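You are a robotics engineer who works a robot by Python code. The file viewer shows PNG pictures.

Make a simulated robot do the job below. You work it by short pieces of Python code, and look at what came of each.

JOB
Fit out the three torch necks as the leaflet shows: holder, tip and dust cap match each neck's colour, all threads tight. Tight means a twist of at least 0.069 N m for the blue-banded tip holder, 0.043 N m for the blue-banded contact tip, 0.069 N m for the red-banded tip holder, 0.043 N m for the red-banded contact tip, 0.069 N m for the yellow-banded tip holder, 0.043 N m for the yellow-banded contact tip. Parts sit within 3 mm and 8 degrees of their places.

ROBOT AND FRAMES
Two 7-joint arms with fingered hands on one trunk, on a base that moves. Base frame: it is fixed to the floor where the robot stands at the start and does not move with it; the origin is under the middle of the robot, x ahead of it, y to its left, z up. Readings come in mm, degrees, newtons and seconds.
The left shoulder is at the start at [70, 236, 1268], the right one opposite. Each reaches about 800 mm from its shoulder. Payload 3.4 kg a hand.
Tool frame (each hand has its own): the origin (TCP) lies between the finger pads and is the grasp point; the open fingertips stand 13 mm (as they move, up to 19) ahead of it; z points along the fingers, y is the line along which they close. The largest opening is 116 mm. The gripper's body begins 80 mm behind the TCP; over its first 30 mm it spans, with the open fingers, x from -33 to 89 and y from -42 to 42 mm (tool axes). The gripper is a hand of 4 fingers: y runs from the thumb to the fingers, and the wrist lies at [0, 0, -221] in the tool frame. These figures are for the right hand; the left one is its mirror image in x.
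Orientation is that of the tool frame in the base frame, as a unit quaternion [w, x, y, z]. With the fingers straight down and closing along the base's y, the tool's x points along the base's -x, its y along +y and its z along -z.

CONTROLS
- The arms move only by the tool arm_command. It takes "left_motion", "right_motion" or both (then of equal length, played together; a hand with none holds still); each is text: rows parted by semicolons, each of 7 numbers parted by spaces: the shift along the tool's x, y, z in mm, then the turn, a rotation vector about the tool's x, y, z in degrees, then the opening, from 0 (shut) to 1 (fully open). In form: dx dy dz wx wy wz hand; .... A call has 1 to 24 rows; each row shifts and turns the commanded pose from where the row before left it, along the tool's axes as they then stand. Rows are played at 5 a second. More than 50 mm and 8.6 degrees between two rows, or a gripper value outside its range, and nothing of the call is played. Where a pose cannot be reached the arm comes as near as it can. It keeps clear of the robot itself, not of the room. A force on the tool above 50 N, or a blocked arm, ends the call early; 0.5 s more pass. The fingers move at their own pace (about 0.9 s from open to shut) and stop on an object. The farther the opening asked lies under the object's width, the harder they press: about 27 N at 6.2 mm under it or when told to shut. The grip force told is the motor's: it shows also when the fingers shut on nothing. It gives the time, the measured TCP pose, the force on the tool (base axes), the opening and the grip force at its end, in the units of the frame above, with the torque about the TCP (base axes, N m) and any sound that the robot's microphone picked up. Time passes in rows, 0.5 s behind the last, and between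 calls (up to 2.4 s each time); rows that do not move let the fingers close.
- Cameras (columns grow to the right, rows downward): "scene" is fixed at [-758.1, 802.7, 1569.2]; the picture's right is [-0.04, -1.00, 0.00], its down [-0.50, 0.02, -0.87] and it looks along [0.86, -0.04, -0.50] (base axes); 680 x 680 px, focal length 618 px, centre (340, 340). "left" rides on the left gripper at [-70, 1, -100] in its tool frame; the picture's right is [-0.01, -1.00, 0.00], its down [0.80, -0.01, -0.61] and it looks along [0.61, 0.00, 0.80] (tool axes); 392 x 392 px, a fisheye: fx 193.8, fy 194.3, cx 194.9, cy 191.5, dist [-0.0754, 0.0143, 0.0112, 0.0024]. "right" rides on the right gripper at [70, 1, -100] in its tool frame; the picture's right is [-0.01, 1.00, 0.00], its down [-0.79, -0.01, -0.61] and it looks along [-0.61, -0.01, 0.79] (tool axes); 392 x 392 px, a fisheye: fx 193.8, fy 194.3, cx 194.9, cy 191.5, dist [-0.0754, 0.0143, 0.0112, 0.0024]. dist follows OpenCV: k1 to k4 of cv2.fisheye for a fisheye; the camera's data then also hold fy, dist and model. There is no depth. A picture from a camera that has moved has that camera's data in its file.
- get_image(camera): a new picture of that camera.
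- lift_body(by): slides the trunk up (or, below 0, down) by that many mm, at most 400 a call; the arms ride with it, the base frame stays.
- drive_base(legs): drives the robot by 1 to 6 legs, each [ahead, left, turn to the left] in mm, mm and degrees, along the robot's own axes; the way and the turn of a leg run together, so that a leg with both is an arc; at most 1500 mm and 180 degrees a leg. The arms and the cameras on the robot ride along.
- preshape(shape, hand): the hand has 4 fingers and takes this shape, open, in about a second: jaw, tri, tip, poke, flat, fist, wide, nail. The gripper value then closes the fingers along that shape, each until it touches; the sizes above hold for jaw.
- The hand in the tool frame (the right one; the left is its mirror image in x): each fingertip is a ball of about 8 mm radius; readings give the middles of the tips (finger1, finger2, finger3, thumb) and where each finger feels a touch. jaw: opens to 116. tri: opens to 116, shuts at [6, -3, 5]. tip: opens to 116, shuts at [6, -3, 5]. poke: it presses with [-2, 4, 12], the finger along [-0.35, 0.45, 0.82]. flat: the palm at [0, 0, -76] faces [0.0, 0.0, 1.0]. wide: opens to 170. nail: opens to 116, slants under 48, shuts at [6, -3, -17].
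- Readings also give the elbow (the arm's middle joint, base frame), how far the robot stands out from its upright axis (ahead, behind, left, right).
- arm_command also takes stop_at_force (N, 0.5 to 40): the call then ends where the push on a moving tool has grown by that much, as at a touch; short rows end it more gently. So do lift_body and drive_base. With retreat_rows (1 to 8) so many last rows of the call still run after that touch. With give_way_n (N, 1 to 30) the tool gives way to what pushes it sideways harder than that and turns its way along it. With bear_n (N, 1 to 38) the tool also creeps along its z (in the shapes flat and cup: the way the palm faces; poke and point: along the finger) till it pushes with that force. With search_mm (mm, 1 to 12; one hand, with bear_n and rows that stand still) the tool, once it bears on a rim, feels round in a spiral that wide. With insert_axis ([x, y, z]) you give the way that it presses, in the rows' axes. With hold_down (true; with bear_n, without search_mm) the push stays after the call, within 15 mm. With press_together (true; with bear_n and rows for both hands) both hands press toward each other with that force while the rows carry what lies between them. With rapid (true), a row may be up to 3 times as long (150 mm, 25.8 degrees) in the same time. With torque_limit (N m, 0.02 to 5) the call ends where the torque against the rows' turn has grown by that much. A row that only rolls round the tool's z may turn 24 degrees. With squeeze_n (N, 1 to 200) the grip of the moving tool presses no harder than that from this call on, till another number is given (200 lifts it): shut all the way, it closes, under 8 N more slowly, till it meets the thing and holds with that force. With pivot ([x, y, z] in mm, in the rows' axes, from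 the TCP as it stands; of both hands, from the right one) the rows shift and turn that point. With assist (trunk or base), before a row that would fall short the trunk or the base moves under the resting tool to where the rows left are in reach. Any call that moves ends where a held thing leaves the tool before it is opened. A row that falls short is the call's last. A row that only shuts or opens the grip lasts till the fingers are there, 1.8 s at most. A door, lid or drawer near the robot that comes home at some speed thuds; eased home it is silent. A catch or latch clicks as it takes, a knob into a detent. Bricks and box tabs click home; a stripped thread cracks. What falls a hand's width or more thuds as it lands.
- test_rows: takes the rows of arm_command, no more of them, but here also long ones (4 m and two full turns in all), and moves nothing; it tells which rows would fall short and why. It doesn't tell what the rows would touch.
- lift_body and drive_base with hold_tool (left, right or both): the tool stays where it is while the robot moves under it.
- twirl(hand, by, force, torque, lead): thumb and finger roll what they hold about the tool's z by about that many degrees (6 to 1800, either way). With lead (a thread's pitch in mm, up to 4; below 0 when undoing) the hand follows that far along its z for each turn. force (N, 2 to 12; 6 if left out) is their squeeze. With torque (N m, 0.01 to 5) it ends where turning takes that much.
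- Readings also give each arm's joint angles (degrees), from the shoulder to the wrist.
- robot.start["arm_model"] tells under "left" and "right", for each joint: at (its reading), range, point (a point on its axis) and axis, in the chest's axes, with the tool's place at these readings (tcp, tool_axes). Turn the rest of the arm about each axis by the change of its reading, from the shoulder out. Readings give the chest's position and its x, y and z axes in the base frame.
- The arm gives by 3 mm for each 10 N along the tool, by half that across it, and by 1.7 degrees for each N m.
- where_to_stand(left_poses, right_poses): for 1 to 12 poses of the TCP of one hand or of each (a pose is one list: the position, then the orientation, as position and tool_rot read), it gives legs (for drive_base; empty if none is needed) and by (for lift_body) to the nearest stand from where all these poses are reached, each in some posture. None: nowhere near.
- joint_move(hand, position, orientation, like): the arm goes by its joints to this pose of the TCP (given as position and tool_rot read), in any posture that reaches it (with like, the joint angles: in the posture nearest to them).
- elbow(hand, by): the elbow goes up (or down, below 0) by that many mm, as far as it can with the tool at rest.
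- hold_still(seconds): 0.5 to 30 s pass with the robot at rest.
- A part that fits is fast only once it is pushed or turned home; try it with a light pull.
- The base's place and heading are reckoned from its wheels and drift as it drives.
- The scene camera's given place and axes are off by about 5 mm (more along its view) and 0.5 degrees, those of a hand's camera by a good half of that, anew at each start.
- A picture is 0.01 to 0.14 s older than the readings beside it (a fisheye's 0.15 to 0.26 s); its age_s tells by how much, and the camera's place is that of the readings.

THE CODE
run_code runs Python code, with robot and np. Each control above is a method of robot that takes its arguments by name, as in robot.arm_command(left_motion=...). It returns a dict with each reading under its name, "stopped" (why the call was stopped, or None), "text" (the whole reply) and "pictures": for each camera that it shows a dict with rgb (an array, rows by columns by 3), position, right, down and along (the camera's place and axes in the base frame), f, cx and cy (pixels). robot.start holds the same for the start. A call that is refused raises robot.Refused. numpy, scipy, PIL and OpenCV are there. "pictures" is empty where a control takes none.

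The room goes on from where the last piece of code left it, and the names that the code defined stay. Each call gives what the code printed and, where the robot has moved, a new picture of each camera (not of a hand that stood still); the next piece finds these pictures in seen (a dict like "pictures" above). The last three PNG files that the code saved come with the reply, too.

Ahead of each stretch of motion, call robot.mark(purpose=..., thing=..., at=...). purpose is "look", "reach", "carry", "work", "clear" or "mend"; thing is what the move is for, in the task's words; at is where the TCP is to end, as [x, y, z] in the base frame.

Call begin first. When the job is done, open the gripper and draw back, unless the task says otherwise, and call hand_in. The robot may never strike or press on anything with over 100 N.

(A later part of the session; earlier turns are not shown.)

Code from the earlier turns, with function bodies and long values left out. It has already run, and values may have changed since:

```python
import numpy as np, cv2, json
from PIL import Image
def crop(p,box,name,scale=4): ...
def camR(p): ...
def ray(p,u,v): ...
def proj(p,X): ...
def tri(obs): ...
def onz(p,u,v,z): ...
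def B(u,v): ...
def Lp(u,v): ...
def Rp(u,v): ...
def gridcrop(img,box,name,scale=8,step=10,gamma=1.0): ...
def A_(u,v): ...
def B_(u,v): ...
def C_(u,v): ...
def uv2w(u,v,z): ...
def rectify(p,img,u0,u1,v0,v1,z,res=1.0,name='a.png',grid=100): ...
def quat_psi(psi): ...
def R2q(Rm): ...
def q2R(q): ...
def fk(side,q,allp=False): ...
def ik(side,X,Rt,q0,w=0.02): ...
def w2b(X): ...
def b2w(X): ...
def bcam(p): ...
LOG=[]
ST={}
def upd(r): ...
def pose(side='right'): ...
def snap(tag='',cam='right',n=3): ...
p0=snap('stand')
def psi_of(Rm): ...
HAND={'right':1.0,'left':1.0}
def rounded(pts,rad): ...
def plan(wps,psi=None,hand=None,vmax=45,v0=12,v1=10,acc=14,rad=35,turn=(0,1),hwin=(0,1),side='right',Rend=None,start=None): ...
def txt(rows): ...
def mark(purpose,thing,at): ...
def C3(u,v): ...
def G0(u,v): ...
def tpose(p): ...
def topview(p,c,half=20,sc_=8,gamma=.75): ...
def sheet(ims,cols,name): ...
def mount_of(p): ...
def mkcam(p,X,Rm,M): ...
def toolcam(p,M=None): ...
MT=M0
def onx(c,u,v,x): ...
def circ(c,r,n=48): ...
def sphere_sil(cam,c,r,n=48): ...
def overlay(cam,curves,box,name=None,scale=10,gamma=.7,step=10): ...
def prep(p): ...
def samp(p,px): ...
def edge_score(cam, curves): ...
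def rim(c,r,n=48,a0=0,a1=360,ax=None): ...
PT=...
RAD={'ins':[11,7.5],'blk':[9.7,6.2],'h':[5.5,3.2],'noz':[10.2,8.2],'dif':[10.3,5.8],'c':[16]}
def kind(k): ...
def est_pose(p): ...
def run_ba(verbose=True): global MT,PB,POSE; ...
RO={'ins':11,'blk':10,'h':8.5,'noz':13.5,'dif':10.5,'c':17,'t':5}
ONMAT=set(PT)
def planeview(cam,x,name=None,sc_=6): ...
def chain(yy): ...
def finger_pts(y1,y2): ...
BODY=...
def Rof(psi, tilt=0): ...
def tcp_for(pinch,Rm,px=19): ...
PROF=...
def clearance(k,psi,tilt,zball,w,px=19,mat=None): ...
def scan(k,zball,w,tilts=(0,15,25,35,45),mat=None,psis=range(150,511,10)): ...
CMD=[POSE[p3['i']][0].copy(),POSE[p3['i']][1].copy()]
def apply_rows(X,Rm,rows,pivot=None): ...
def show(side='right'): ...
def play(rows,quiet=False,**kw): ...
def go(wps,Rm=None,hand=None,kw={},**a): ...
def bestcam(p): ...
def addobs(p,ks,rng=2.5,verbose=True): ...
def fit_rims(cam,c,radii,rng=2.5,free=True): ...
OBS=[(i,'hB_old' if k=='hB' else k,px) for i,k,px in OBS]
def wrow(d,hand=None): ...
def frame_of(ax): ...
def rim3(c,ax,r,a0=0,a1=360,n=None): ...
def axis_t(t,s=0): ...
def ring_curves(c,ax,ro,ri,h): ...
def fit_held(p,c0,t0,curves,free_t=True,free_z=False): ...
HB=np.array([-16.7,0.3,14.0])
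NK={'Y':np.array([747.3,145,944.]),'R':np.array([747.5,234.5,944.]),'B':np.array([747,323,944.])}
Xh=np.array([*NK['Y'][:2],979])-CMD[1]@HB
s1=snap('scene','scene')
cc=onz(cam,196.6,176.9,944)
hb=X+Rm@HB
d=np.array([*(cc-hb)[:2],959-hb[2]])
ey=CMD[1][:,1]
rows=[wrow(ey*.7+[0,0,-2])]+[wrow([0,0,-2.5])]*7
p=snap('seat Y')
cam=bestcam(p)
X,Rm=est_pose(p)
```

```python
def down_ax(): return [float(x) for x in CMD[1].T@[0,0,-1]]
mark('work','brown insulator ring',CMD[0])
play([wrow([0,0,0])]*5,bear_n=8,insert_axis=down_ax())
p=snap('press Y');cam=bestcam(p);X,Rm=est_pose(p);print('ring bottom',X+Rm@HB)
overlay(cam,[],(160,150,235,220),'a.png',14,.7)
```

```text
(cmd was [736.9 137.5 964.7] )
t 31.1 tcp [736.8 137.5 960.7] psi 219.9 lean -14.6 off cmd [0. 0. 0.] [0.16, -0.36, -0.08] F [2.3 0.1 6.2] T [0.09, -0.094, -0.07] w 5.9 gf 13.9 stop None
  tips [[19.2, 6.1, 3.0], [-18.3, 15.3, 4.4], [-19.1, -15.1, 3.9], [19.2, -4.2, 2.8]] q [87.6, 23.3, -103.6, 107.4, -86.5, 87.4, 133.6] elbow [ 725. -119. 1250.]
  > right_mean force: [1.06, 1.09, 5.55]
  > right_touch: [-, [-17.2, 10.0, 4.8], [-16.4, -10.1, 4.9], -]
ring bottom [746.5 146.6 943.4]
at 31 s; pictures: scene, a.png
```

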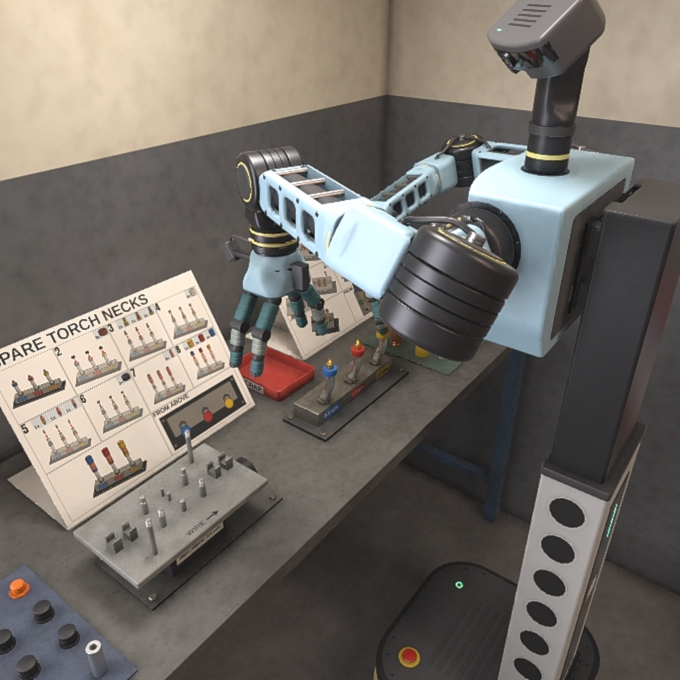

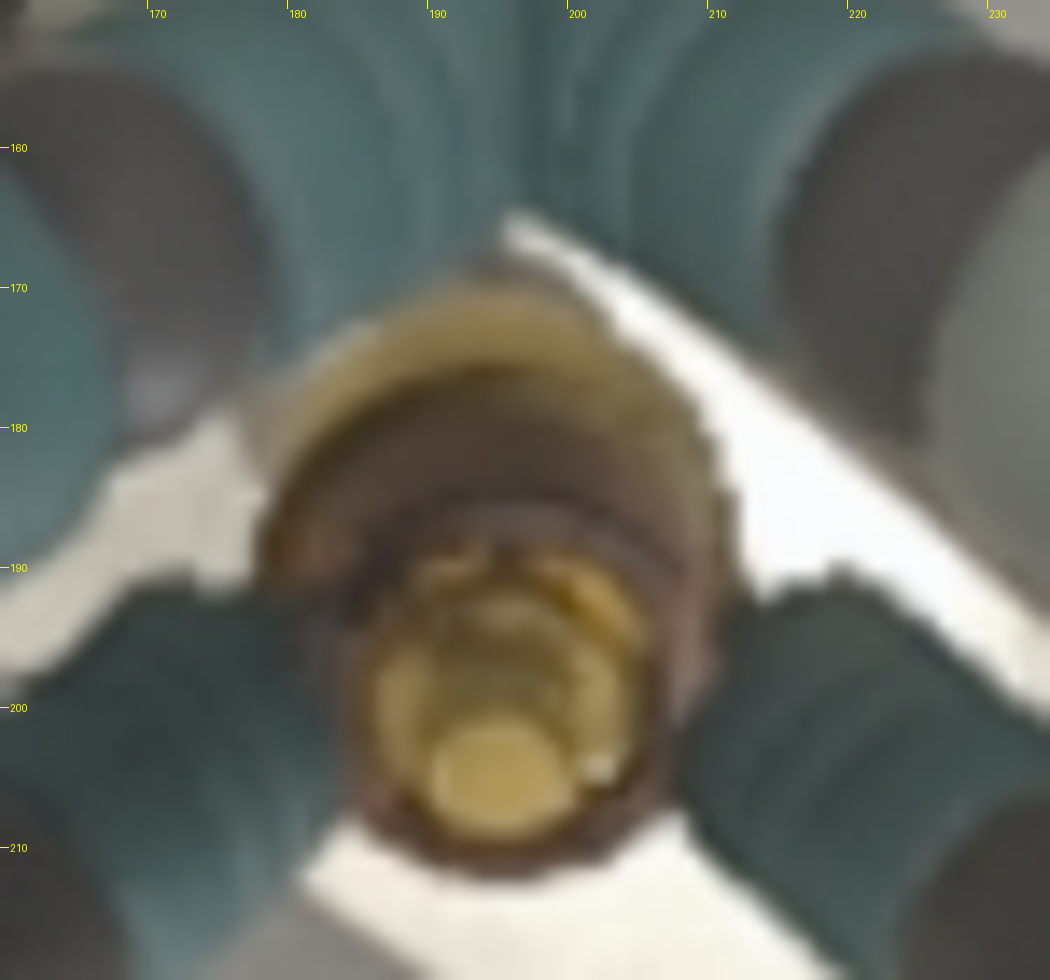

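```python
ZM=825
def clearance(k,psi,tilt,zball,w,px=19,mat=None):
    Rm=Rof(psi,tilt);X=tcp_for([PT[k][0],PT[k][1],zball],Rm,px);best=(99,'');ro=RO[kind(k)]
    yo=w/2+8;yg=ro+5
    F=np.vstack([finger_pts(yo,yo)]+[finger_pts(*((yg,y) if px>0 else (y,yg))) for y in(yg,(yg+5)/2,5)]+[BODY])
    W=X+F[:,:3]@Rm.T
    for j in (mat or ONMAT)-{k}:
        for r_,h_ in PROF[kind(j)]:
            dr=np.maximum(np.hypot(W[:,0]-PT[j][0],W[:,1]-PT[j][1])-r_,0);dz=np.maximum(W[:,2]-(PT[j][2]-PROF[kind(j)][-1][1])-h_,0)
            best=min(best,((np.hypot(dr,dz)-F[:,3]).min(),j))
    d=np.stack([np.maximum(np.abs(W[:,0]-753)-104,0),np.maximum(np.abs(W[:,1]+170)-13,0),np.maximum(W[:,2]-834,0)],1)
    if k[0]!='t': best=min(best,((np.linalg.norm(d,axis=1)-F[:,3]).min(),'rack'))
    best=min(best,((W[:,1]+462-F[:,3]).min()-10,'wall'))
    lf=W[:,1]>-260
    if lf.any(): best=min(best,((((930-W[:,0])*.87+(W[:,2]-820)*.5)-F[:,3])[lf].min()-5,'leaflet'))
    return best
PROF.update(ins=[(11,10.3)],blk=[(10,9.2)],h=[(8.5,10),(6,27)],dif=[(10,16.3)],c=[(17,32)],noz=[(13.5,48),(12,58),(10.5,66)])
scan('ins1',833.5,29,tilts=(0,8,15,25))
scan('ins2',833.5,29,tilts=(0,5,10,15,20,25),mat=ONMAT-{'ins1'},psis=list(range(120,160,4))+list(range(200,224,4))+list(range(300,360,4)))
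mark('clear','brown insulator ring',CMD[0]+[0,0,40])
rows=[wrow([0,0,1],22/116),wrow([0,0,.5],29/116),wrow([0,0,4]  ,29/116),wrow([0,0,12],29/116),wrow([0,0,16],29/116),wrow([0,0,10],29/116)]
play(rows)
p=snap('above Y done');cam=bestcam(p)
overlay(cam,[],(140,130,260,240),'a.png',9,.7)
```

```text
ins1        150 160 170 180 190 200 210 220 230 240 250 260 270 280 290 300 310 320 330 340 350   0  10  20  30  40  50  60  70  80  90 100 110 120 130 140 150
px 19 t  0  -9  -9  -4   4   4   1   0   2  -3  -3   0   4   5   5  -0  -7  -9  -7  -4  -2  -2  -4  -7  -9  -5  -0   0   1  -7  -9  -9  -8  -8  -7  -8  -9  -9
px 19 t  8  -9  -9  -4   3   7   3   0   1  -0   0   2   5   6   6   2  -4  -7  -6  -3  -1  -2  -3  -7  -7  -3   2   2   0  -6  -9  -9  -7  -5  -4  -6  -8  -9
px 19 t 15  -9  -9  -3   3   9   4   0  -1   1   2   4   8   9   9   3  -2  -6  -4  -1  -0  -0  -2  -5  -5  -1   5   5   1  -6  -9  -8  -6  -4  -3  -5  -7  -9
px 19 t 25  -8  -6  -1   4   9   6  -3  -5  -3   1   6  10  11  11   6   2   1   2   4   5   4  -0  -2  -1   3   7   8   2  -3  -7  -7  -4  -2  -1  -3  -5  -8
px-19 t  0  -4  -2  -2  -4  -7  -9  -5  -0   0   1  -7  -9  -9  -8  -8  -7  -8  -9  -9  -9  -4   4   4   1   0   2  -3  -3   0   4   5   5  -0  -7  -9  -7  -4
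px-19 t -8  -3  -1  -2  -3  -7  -7  -3   2   2   0  -6  -9  -9  -7  -5  -4  -6  -8  -9  -9  -4   3   7   3   0   1  -0   0   2   5   6   6   2  -4  -7  -6  -3
px-19 t-15  -1  -0  -0  -2  -5  -5  -1   5   5   1  -6  -9  -8  -6  -4  -3  -5  -7  -9  -9  -3   3   9   4   0  -1   1   2   4   8   9   9   3  -2  -6  -4  -1
px-19 t-25   4   5   4  -0  -2  -1   3   7   8   2  -3  -7  -7  -4  -2  -1  -3  -5  -8  -6  -1   4   9   6   1  -2  -2   1   6  10  11  11   6   2   1   2   4
ins2        120 124 128 132 136 140 144 148 152 156 200 204 208 212 216 220 300 304 308 312 316 320 324 328 332 336 340 344 348 352 356
px 19 t  0  -3  -3  -2  -0   1   3   5   3   0  -3  -9  -8  -8  -8  -8  -9 -11 -11 -11 -11 -11 -10 -10 -10 -10  -9  -9  -9  -8  -8  -8
px 19 t  5  -3  -2  -1   1   2   4   5   2  -1  -3  -8  -8  -8  -8  -8  -9 -11 -11 -11 -11 -10 -10 -10 -10  -9  -9  -9  -9  -8  -8  -8
px 19 t 10  -3  -1   0   2   4   6   4   1  -1  -4  -8  -8  -7  -8  -8  -9 -10 -10 -10 -10 -10 -10 -10  -9  -9  -9  -9  -8  -8  -8  -8
px 19 t 15  -6  -4  -1   1   4   6   4   1  -1  -4  -8  -8  -7  -8  -8  -8 -10 -10 -10 -10 -10 -10  -9  -9  -9  -9  -8  -8  -8  -8  -8
px 19 t 20 -10  -9  -7  -4  -1   1   4   1  -1  -4  -8  -7  -6  -7  -8  -8 -14 -12 -10  -9  -9  -9  -9  -9  -8  -8  -8  -8  -7  -7  -7
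px 19 t 25 -11 -11 -11  -9  -6  -4  -2   1  -1  -3  -6  -6  -5  -8 -11 -13 -30 -28 -24 -21 -17 -13  -9  -8  -8  -8  -7  -6  -6  -5  -6
px-19 t  0 -11 -11 -11 -11 -11 -10 -10 -10 -10  -9 -10 -10 -11 -11 -11 -11  -3  -3  -2  -0   1   3   5   3   0  -3  -5  -7  -9  -9  -9
px-19 t -5 -11 -11 -11 -11 -10 -10 -10 -10  -9  -9 -10 -10 -10 -11 -11 -11  -3  -2  -1   1   2   4   5   2  -1  -3  -6  -9  -9  -9  -9
px-19 t-10 -10 -10 -10 -10 -10 -10 -10  -9  -9  -9 -10 -10 -10 -10 -10 -10  -3  -1   0   2   4   6   4   1  -1  -4  -6  -9  -9  -9  -9
px-19 t-15 -10 -10 -10 -10 -10 -10  -9  -9  -9  -9  -9  -9 -10 -10 -10 -10  -6  -4  -1   1   4   6   4   1  -1  -4  -6  -9  -9  -9  -9
px-19 t-20 -14 -12 -10  -9  -9  -9  -9  -9  -8  -8  -9  -9  -9  -9 -10 -10 -10  -9  -7  -4  -1   1   4   1  -1  -4  -6  -8  -8  -8  -8
px-19 t-25 -30 -28 -24 -21 -17 -13  -9  -8  -8  -8  -9  -9  -9  -9  -9 -10 -11 -11 -11  -9  -6  -4  -2   1  -1  -3  -5  -7  -8  -8  -8
t 33.3 tcp [ 735.3  137.8 1002.8] psi 219.8 lean -14.9 off cmd [-1.5  0.3 -1.4] [0.05, -0.12, -0.17] F [-0.5 -0.4 -0.1] T [0.008, 0.006, -0.02] w 28.7 gf 0.0 stop None
  tips [[18.7, 22.6, 4.5], [-18.6, 22.9, 4.6], [-19.6, -23.5, 5.2], [19.0, -21.8, 5.4]] q [91.2, 24.4, -100.0, 109.5, -81.8, 91.4, 134.3] elbow [ 722. -122. 1268.]
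at 33 s; pictures: scene, right, a.png
```

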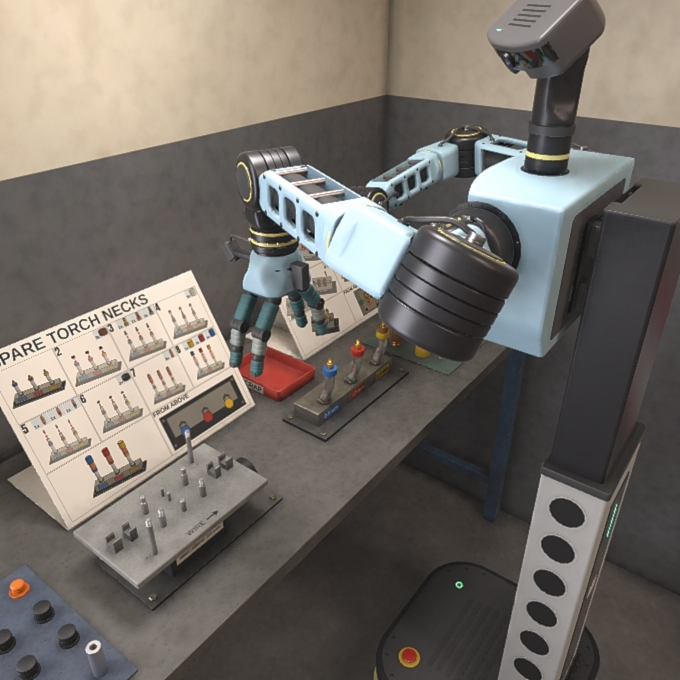

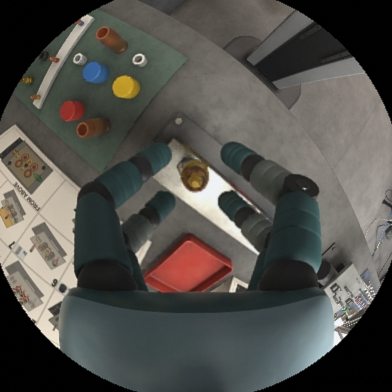

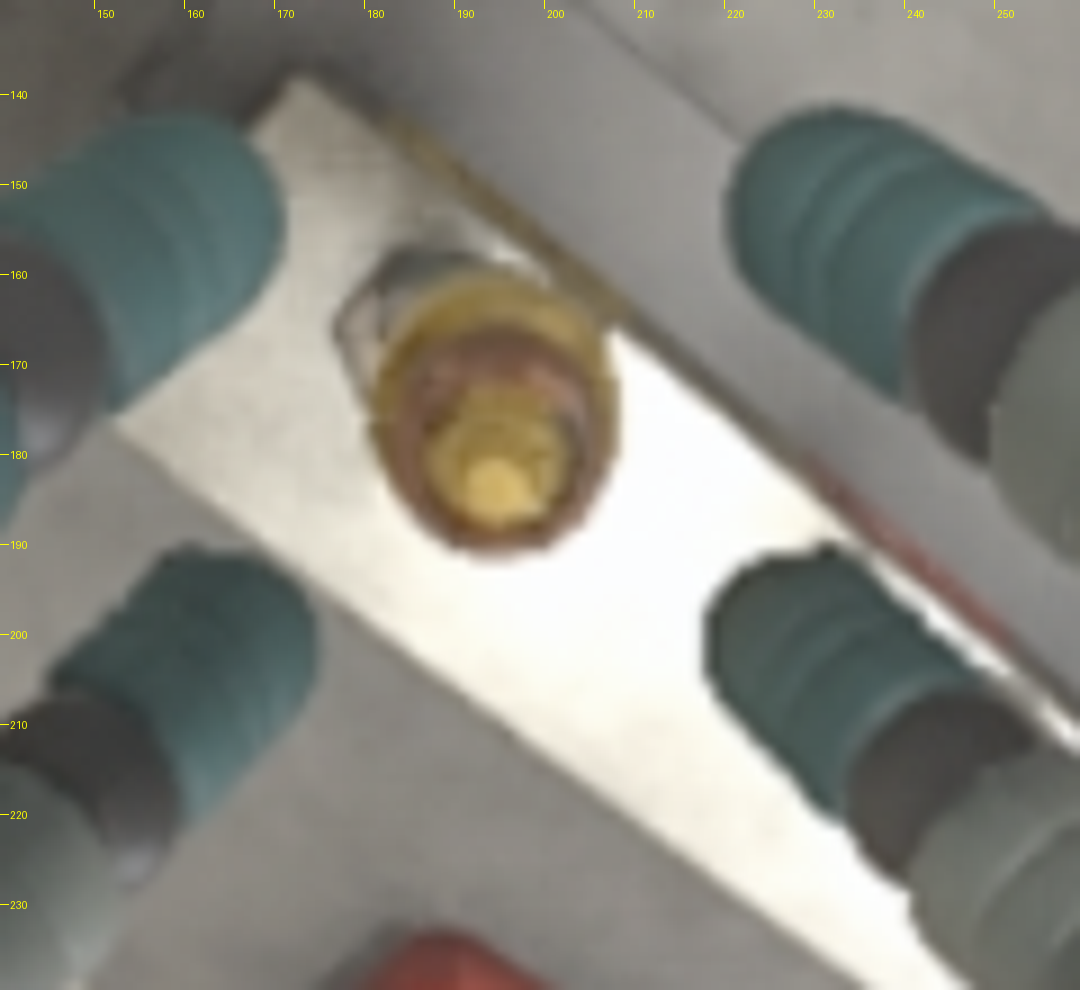

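```python
pY1=LOG[-2];pY2=p
X_,e_=tri([(bestcam(pY1),195.2,204.7),(bestcam(pY2),194.6,184.0),(bestcam(p0),164.3,136.3)]);print('stud top Y',X_,e_)
print(onz(bestcam(pY1),195.2,204.7,966),onz(bestcam(pY2),194.6,184,966))
NTOP={'Y':967,'R':967,'B':967};NR={'Y':13,'R':13,'B':13}
def obstacles(skip=()):
    o=[]
    for j in ONMAT-set(skip):
        for r_,h_ in PROF[kind(j)]: o.append((j,PT[j][0],PT[j][1],r_,PT[j][2]-PROF[kind(j)][-1][1]+h_))
    for j in 'YRB':
        if j not in skip: o.append((j,NK[j][0],NK[j][1],NR[j],NTOP[j]))
    return o
def path_clear(rows,skip=(),held=None):
    X,Rm=CMD[0].copy(),CMD[1].copy();best=(999,'',0);h=HAND['right'];ob=obstacles(skip)
    for i,r_ in enumerate(rows):
        for f in(.33,.67,1):
            Xi,Ri=apply_rows(X,Rm,[np.array(r_)*f]);y=max((h+(r_[6]-h)*f)*58+8,8 if held is None else 18)
            F=np.vstack([finger_pts(y,y),BODY]+([] if held is None else [held]));W=Xi+F[:,:3]@Ri.T
            for j,u,v,ro,zt in ob:
                best=min(best,((np.hypot(np.maximum(np.hypot(W[:,0]-u,W[:,1]-v)-ro,0),np.maximum(W[:,2]-zt,0))-F[:,3]).min(),j,i))
            best=min(best,((W[:,1]+462-F[:,3]).min(),'wall',i))
        X,Rm=apply_rows(X,Rm,[r_]);h=r_[6]
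    return best
def go(wps,Rm=None,hand=None,kw={},skip=(),held=None,need=2,pre=[],**a):
    st=apply_rows(*CMD,pre);h=HAND['right']
    if pre: HAND['right']=pre[-1][6]
    try: rows=list(pre)+plan(wps,Rend=Rm,hand=hand,start=st,**a)
    finally: HAND['right']=h
    if len(rows)>5 and not kw.get('stop_at_force'):
        tr=robot.test_rows(right_motion=txt(rows))['text']
        if not tr.startswith('every row is in reach'): print(tr);raise RuntimeError('reach')
        c=path_clear(rows,skip,held);print('rows',len(rows),'clear',c)
        if c[0]<need: raise RuntimeError('clearance')
    return play(rows,**kw)
G={}
def look_part(k,rng=3):
    p=snap('hover '+k);cam=mkcam(p,*est_pose(p),MT);X,Rm=est_pose(p)
    c,rr,s=fit_rims(cam,PT[k],RAD[kind(k)],rng=rng);pin=X+Rm@[G['px'],0,5]
    G.update(p=p,c=c,pin=pin,score=s)
    print(k,'seen',c,'vs map',(c-PT[k])[:2],'radii',rr,'score %.1f'%s,'pinch',pin)
    cv=[circ(c,r_) for r_ in rr]+[circ(PT[j],RAD[kind(j)][0],24) for j in ONMAT-{k}]
    a=overlay(cam,[np.vstack(cv[:len(rr)]),np.vstack(cv[len(rr):])] if len(cv)>len(rr) else cv,(40,20,350,290),None,3,.7,50)
    b=topview(cam,c,20,8)
    for r_ in rr: cv2.circle(b,(160,160),int(round(r_*8)),(255,0,0),1)
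    o=np.zeros((a.shape[0],a.shape[1]+322,3),np.uint8);o[:,:a.shape[1]]=a;o[:320,-320:]=b;Image.fromarray(o).save('a.png')
    return p
NAME={'ins':'brown insulator ring','h':'tip holder','dif':'white gas diffuser','t':'contact tip','blk':'black ring','noz':'nozzle','c':'dust cap'}
COL={'Y':'yellow','R':'red','B':'blue'}
def name(k): return (COL[k[1]]+('-banded ' if k[0]!='c' else ' ') if len(k)==2 else '')+NAME[kind(k)]
def reach_part(k,psi,tilt,px,w,zball,hov=24,pre=[],zup=915,**a):
    Rg=Rof(psi,tilt);G.clear();G.update(k=k,px=px,w=w,zball=zball,Rg=Rg,psi=psi,tilt=tilt)
    Xg=tcp_for([*PT[k][:2],zball],Rg,px);mark('reach',name(k),Xg)
    a.setdefault('turn',(0,.9))
    go([Xg+[0,0,max(zup-zball,hov+25)],Xg+[0,0,hov]],Rg,hand=w/116,skip=(k,),pre=pre,**a)
    return look_part(k)
CMD[0]=est_pose(p)[0]*.5+CMD[0]*.5
p=reach_part('ins1',272,12,19,29,833.5)
```

```text
stud top Y [746.6 146.5 960.3] [array([ 0.8, -1.7]), array([ 1.1, -1.4]), array([0.1, 1.3])]
[745.6 145.1 966. ] [746.5 145.3 966. ]
rows 14 clear (np.float64(14.358313728009048), 'Y', 1)
t 37.3 tcp [ 823.8 -273.   865.8] psi 271.8 lean 12.0 off cmd [-0.5  0.5 -0.5] [0.02, -0.02, -0.17] F [0.9 0.5 0.1] T [-0.014, 0.001, 0.0] w 28.7 gf 0.0 stop None
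  tips [[18.7, 22.6, 4.5], [-18.6, 22.9, 4.6], [-19.6, -23.5, 5.2], [18.0, -22.2, 4.9]] q [76.2, 73.4, -107.2, 74.0, -71.4, 60.8, -9.2] elbow [ 560. -288. 1232.]
ins1 seen [ 824.8 -289.4  835.2] vs map [-0.1  1.6] radii [10.3  7.4] score 8.7 pinch [ 823.7 -289.9  857. ]
at 37 s; pictures: scene, right, a.png
```

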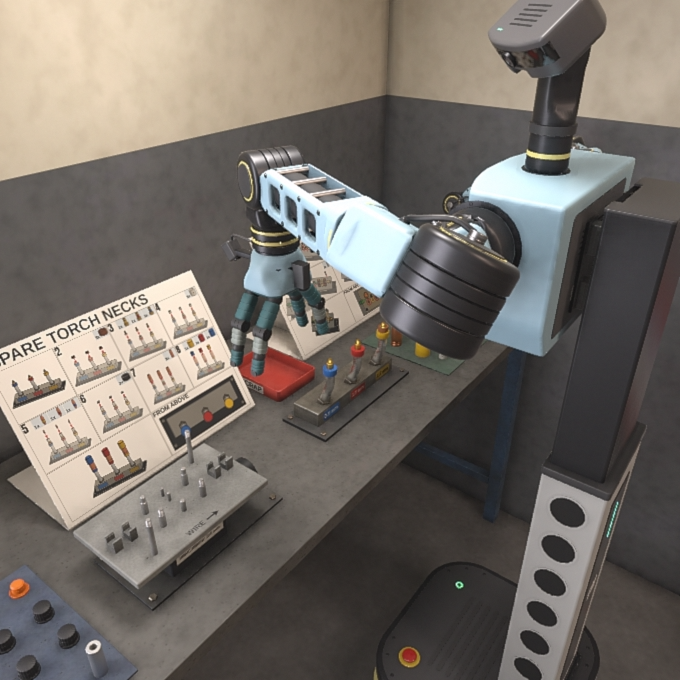

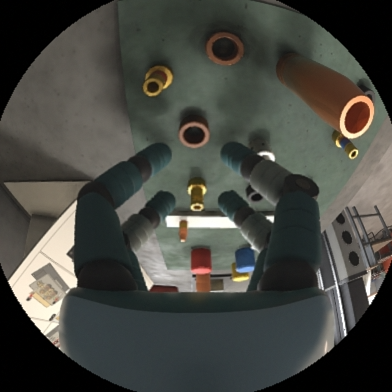

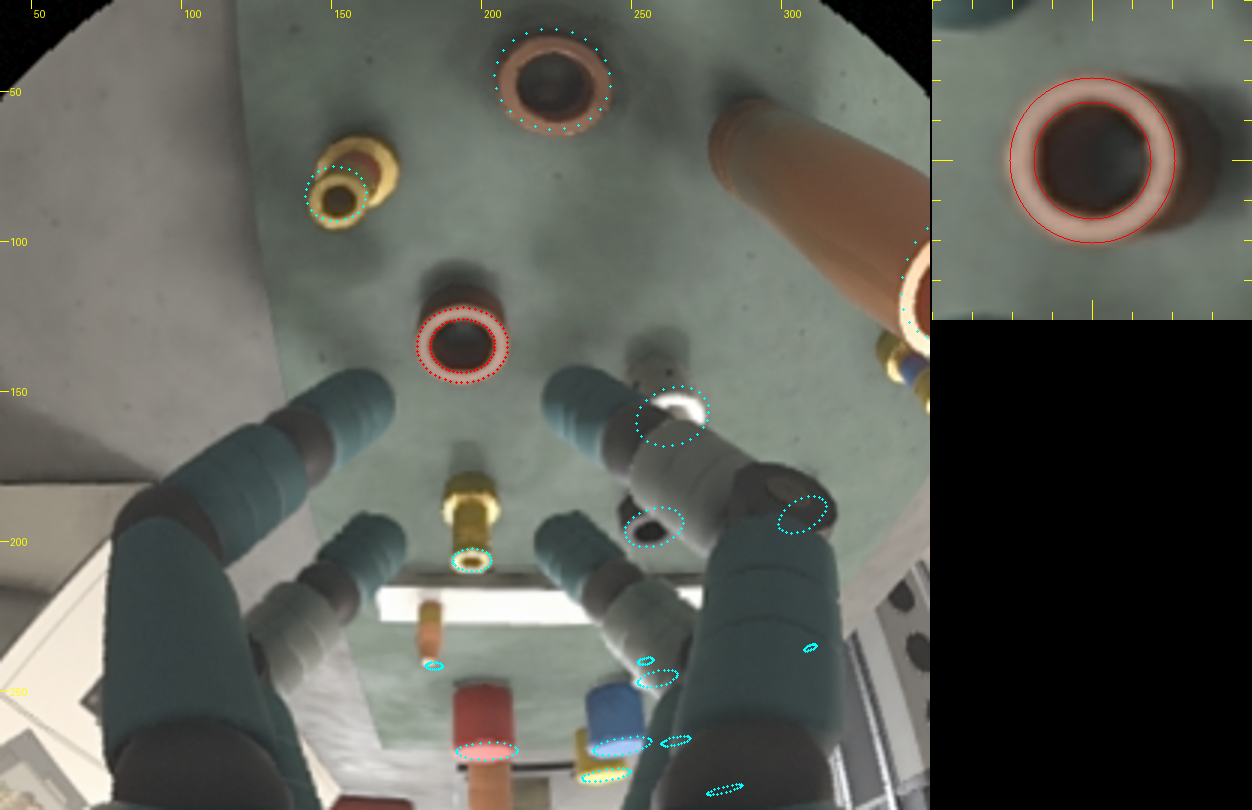

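```python
RAD['ins']=[10.5,7.45]
def kind(k): return k[:3] if k[:3] in RAD else k[0]
def refine(p,ks,rng=2.5,verbose=True):
    addobs(p,ks,rng,verbose);run_ba(False);PT.update({k:v.tolist() for k,v in PB.items()})
    cam=bestcam(p);print('resid',{k:(proj(cam,PT[k])-px).round(2).tolist() for i,k,px in OBS if i==p['i']},'pose shift',POSE[p['i']][0]-est_pose(p)[0],'mount',MT[0])
refine(p,['ins1','ins2','hR','hY','noz1'])
print({k:np.round(PT[k],1).tolist() for k in('ins1','ins2','hR','hY','noz1')})
def lower(zb=None,guard=2.5,over=1.5):
    p=G['p'];X,Rm=POSE.get(p['i'],None) or est_pose(p);k=G['k']
    c=onz(mkcam(p,X,Rm,MT),*proj(mkcam(p,*est_pose(p),G.get('MT',MT)),G['c']),PT[k][2]) if p['i'] not in POSE else np.array(PT[k])
    pin=X+Rm@[G['px'],0,5];zb=G['zball'] if zb is None else zb
    d=np.array([c[0],c[1],zb-over])-pin;print('move',d)
    n=max(3,int(np.ceil(-d[2]/5)));w=np.ones(n);w[-2:]=[.7,.5];w/=w.sum();lat=np.zeros(n);lat[:2]=[.6,.4]
    play([wrow([d[0]*a,d[1]*a,d[2]*b]) for a,b in zip(lat,w)],stop_at_force=guard)
lower(833.2,over=1.0)
p=snap('at ins1');cam=mkcam(p,*est_pose(p),MT);X,Rm=est_pose(p)
c,rr,s=fit_rims(cam,PT['ins1'],RAD['ins']);print(c,rr,s,'pinch',X+Rm@[19,0,5])
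overlay(cam,[circ(c,rr[0]),circ(c,rr[1])]+[sphere_sil(cam,X+Rm@np.array(t_),8) for t_ in ST['right_fingertips']],(130,110,260,230),'a.png',7)
```

```text
ins1 [ 824.8 -289.4  835.2] [-0.   1.6  0. ] [10.32, 7.36] 8.7
ins2 [ 808.9 -350.9  835.2] [-0.5  1.7  0. ] [10.5, 7.4] 6.3
hR [ 846.5 -330.9  851.7] [-0.4  1.6  0. ] [5.15, 3.21] 8.7
hY [ 821.2 -230.1  851.7] [0.2 1.  0. ] [5.48, 2.59] 11.0
noz1 [ 758.5 -343.5  891. ] [-1.3  2.5  0. ] [10.55, 7.81] 12.1
resid {'ins1': [0.02, 0.02], 'ins2': [-0.04, 0.01], 'hR': [-0.02, 0.04], 'hY': [0.02, 0.03], 'noz1': [0.08, -0.1]} pose shift [-0.1 -1.3  0.3] mount [ 70.    0.5 -98. ]
{'ins1': [824.7, -290.8, 835.7], 'ins2': [809.0, -352.4, 835.7], 'hR': [846.6, -332.2, 851.7], 'hY': [821.0, -230.8, 851.7], 'noz1': [759.1, -345.4, 891.9]}
move [  1.    0.3 -25.1]
t 39.0 tcp [ 823.6 -273.6  842. ] psi 271.8 lean 12.0 off cmd [-1.6 -0.5  0.7] [-0.02, 0.08, -0.16] F [-0.2  0.1  1.4] T [-0.011, 0.03, -0.02] w 28.8 gf 0.1 stop None
  tips [[18.7, 22.6, 4.5], [-18.6, 22.9, 4.6], [-19.6, -23.5, 5.2], [18.0, -22.2, 4.9]] q [72.7, 70.3, -107.3, 69.9, -69.3, 58.0, -11.4] elbow [ 569. -283. 1223.]
  > right_touch: [[22.6, 24.2, 14.2], -, -, -]
[ 824.7 -292.5  835.7] [10.2  7.4] 9.093348748103011 pinch [ 825.1 -291.   833.6]
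at 39 s; pictures: scene, right, a.png
```

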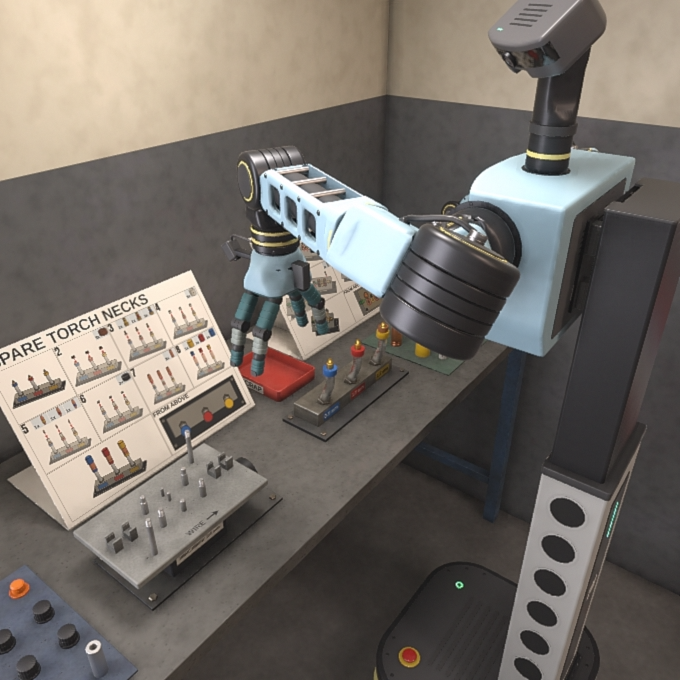

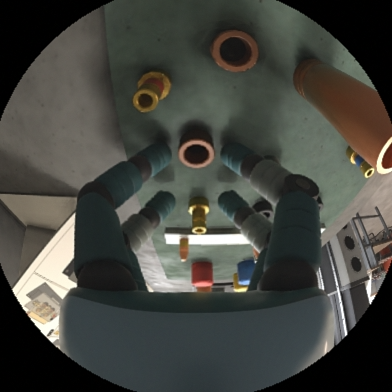

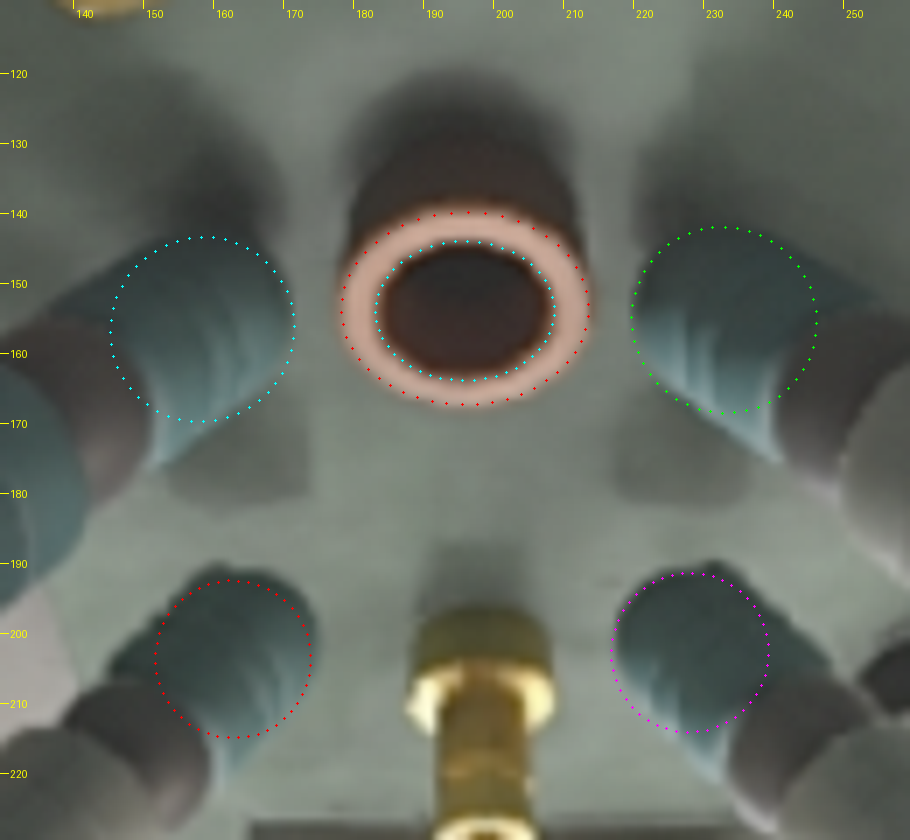

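```python
def grip(shift=(0,0,0),sq=12):
    rows=([wrow(shift)] if np.linalg.norm(shift)>.05 else [])+[wrow([0,0,0],0)]
    play(rows,squeeze_n=sq)
d=c-(X+Rm@[19,0,5]);grip([d[0]*.9,d[1]*.9,.6])
p=snap('grip ins1');crop(p,(140,110,250,220),'a.png',8)
```

```text
t 39.9 tcp [ 823.  -273.9  843.2] psi 271.8 lean 11.8 off cmd [-1.9  0.6  1.3] [-0.17, 0.15, -0.16] F [-0.8  0.1  3.4] T [-0.062, 0.091, 0.02] w 11.1 gf 0.1 stop None
  tips [[18.5, 19.0, 6.2], [-19.0, 13.0, 4.6], [-18.8, -11.2, 4.4], [19.1, -14.6, 5.5]] q [72.8, 70.3, -107.3, 69.7, -69.4, 58.3, -11.3] elbow [ 569. -283. 1223.]
  > right_touch: [[21.9, 18.7, 13.1], -, -, [19.2, -8.1, 5.4]]
at 40 s; pictures: scene, right, a.png
```

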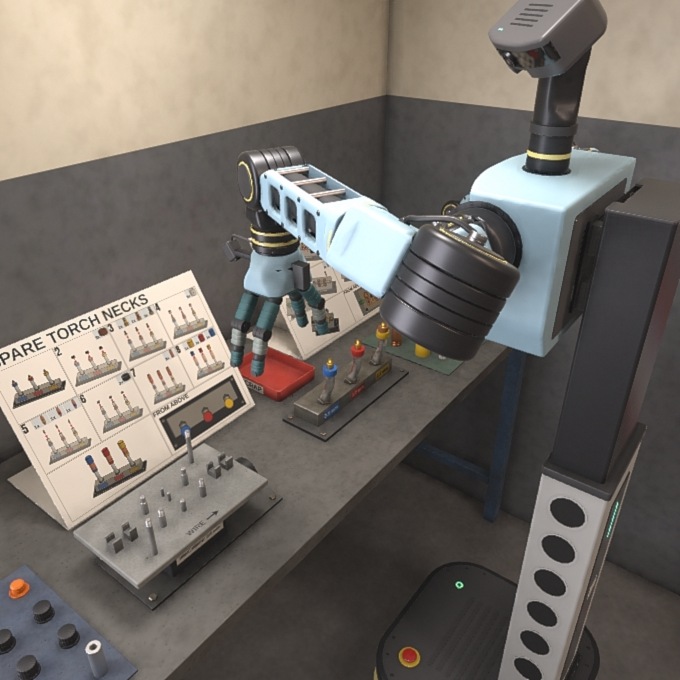

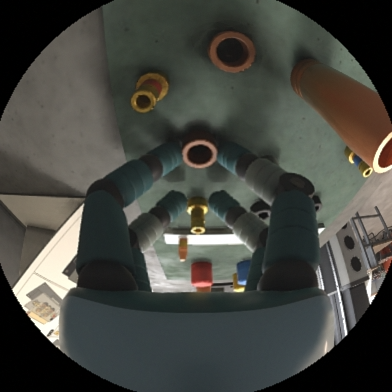

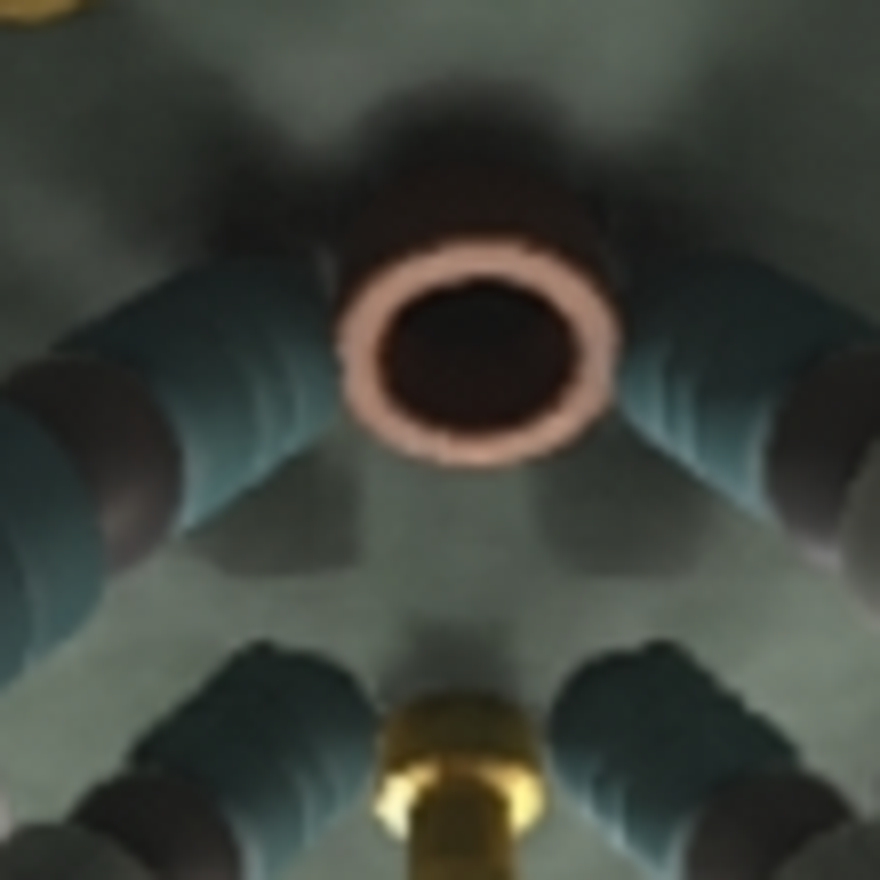

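```python
play([wrow([0,0,.5],0),wrow([0,0,0],0),wrow([0,0,0],0)],squeeze_n=13)
p=snap('grip ins1');crop(p,(140,110,250,220),'a.png',8)
```

```text
t 41.2 tcp [ 825.1 -274.6  841.7] psi 271.8 lean 12.0 off cmd [ 0.2 -0.1 -0.7] [0.02, -0.02, -0.17] F [0.1 0.3 1. ] T [-0.023, -0.019, 0.03] w 10.1 gf 5.9 stop None
  tips [[20.5, 18.2, 4.2], [-18.9, 6.9, 3.8], [-19.2, -4.1, 4.5], [18.8, -13.8, 4.1]] q [72.6, 70.2, -107.2, 69.6, -69.2, 58.1, -11.7] elbow [ 570. -286. 1224.]
  > right_mean force: [-0.13, 0.28, 1.0]
  > right_touch: [[19.7, 13.4, 5.0], -, -, [18.4, -8.7, 3.6]]
at 41 s; pictures: scene, a.png
```

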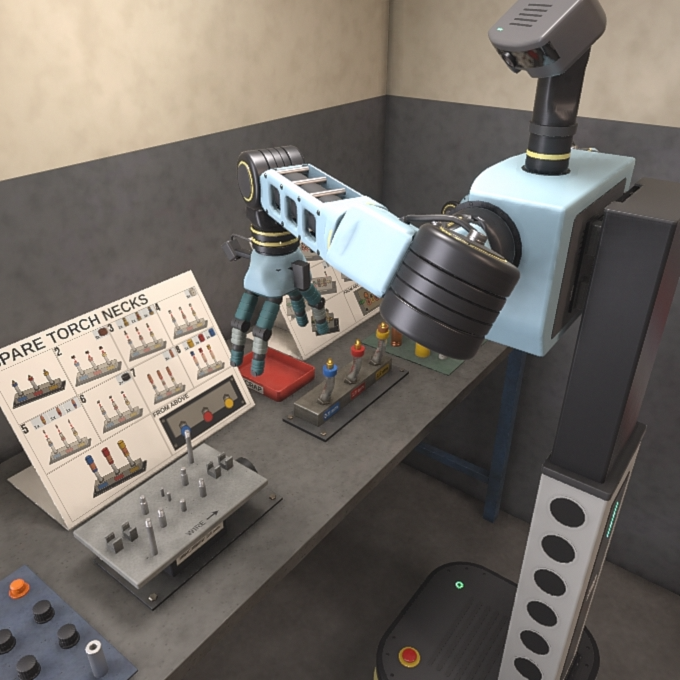

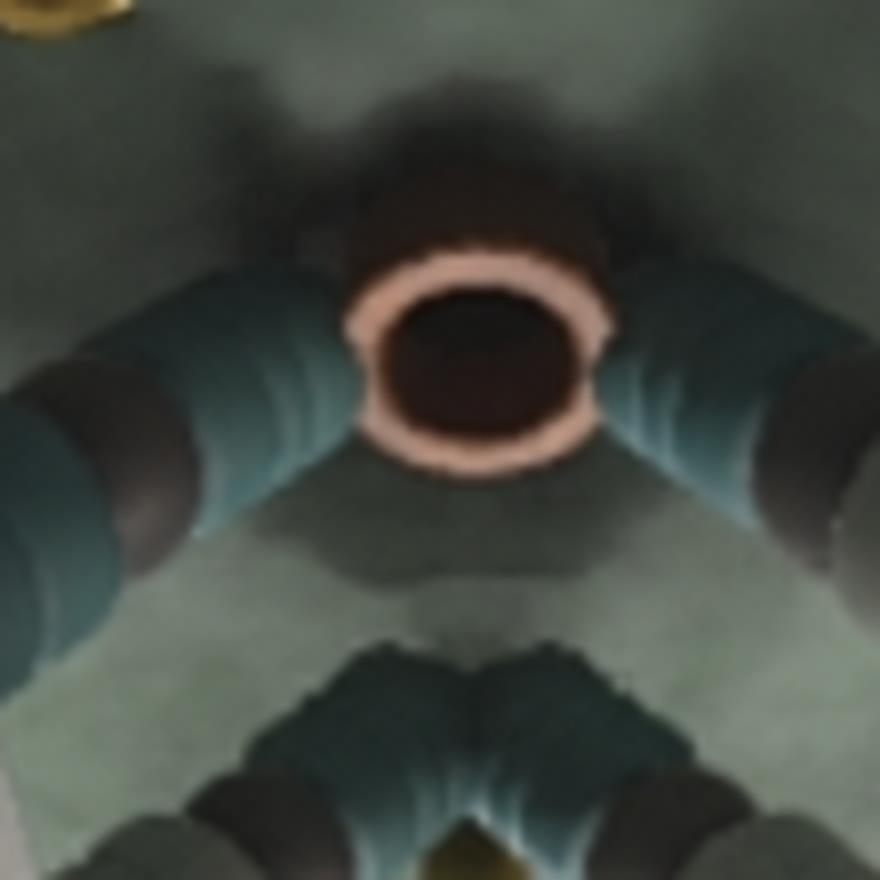

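```python
HT={'ins':11.0,'blk':10,'dif':17,'h':27.5,'noz':67,'c':32.5}
def held_from_mat(p,k):
    X,Rm=est_pose(p);cam=mkcam(p,X,Rm,MT);pin=X+Rm@[G['px'],0,5]
    c,rr,s=fit_rims(cam,[pin[0],pin[1],pin[2]+G.get('above',PT[k][2]-G['zball'])],RAD[kind(k)][-1:],rng=3.5)
    G['top']=Rm.T@(c-X);G['dn']=Rm.T@[0,0,-1.];G['bot']=G['top']+G['dn']*HT[kind(k)];print('held top',G['top'],'bottom',G['bot'],rr,'%.1f'%s)
def carry(n,zbot,Rm=None,zsafe=None,lift=None,**a):
    k=G['k'];G['n']=n;Rm=CMD[1] if Rm is None else Rm;ONMAT.discard(k)
    Xh=np.array([*NK[n][:2],zbot])-Rm@G['bot'];mark('carry',name(k),Xh-[0,0,25])
    zb0=(CMD[0]+CMD[1]@G['bot'])[2];z1=CMD[0][2]+((lift or 925)-zb0)
    zs=max(NTOP.values())+22 if zsafe is None else zsafe
    top=Xh+[0,0,max(zs-zbot,12)]
    wps=[[CMD[0][0],CMD[0][1],z1]]
    if n!='Y' or True:
        f=(90-CMD[0][1])/(top[1]-CMD[0][1]);m=CMD[0]+(top-CMD[0])*f;m[2]=top[2]+4
        if top[1]-90>60: wps.append(m)
    wps+=[top,Xh]
    r_=RO[kind(k)];held=np.r_[G['bot']-G['dn']*r_*.7,r_]
    a.setdefault('v0',6);a.setdefault('v1',8);a.setdefault('turn',(.15,.9));a.setdefault('rad',30)
    go(wps,Rm,held=held,skip=(),need=-3,**a)
G['above']=2.3;held_from_mat(p,'ins1')
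NK['Y']=np.array([746.3,145.2,945.]);NK['R']=np.array([746.5,234.7,945.]);NK['B']=np.array([745.5,323.2,945.])
carry('R',981)
p=snap('hover R');cam=mkcam(p,*est_pose(p),MT);X,Rm=est_pose(p)
overlay(cam,[circ(NK['R'],12.7),circ(NK['R']+[0,0,21],3.7),circ(X+Rm@G['top'],7.45),circ(X+Rm@G['bot'],10.5)],(150,80,250,190),'a.png',10,.7)
```

```text
held top [19.3  2.4  2.6] bottom [21.6  2.4 13.3] [7.4] 9.6
rows 18 clear (np.float64(10.699997430205258), 'R', 17)
t 46.1 tcp [749.1 252.4 999.5] psi 272.0 lean 11.9 off cmd [ 0.8 -0.7  1. ] [-0.09, -0.08, -0.03] F [-0.9  0.7  0.4] T [-0.013, 0.015, 0.02] w 9.7 gf 6.3 stop None
  tips [[20.5, 18.2, 4.2], [-19.0, 7.9, 4.2], [-19.2, -4.1, 4.5], [18.8, -13.8, 4.1]] q [90.7, 18.6, -99.2, 110.5, -92.7, 69.4, 89.8] elbow [ 729.  -94. 1263.]
  > right_touch: [[18.4, 12.6, 4.0], -, -, [19.5, -7.8, 4.9]]
at 46 s; pictures: scene, right, a.png
```

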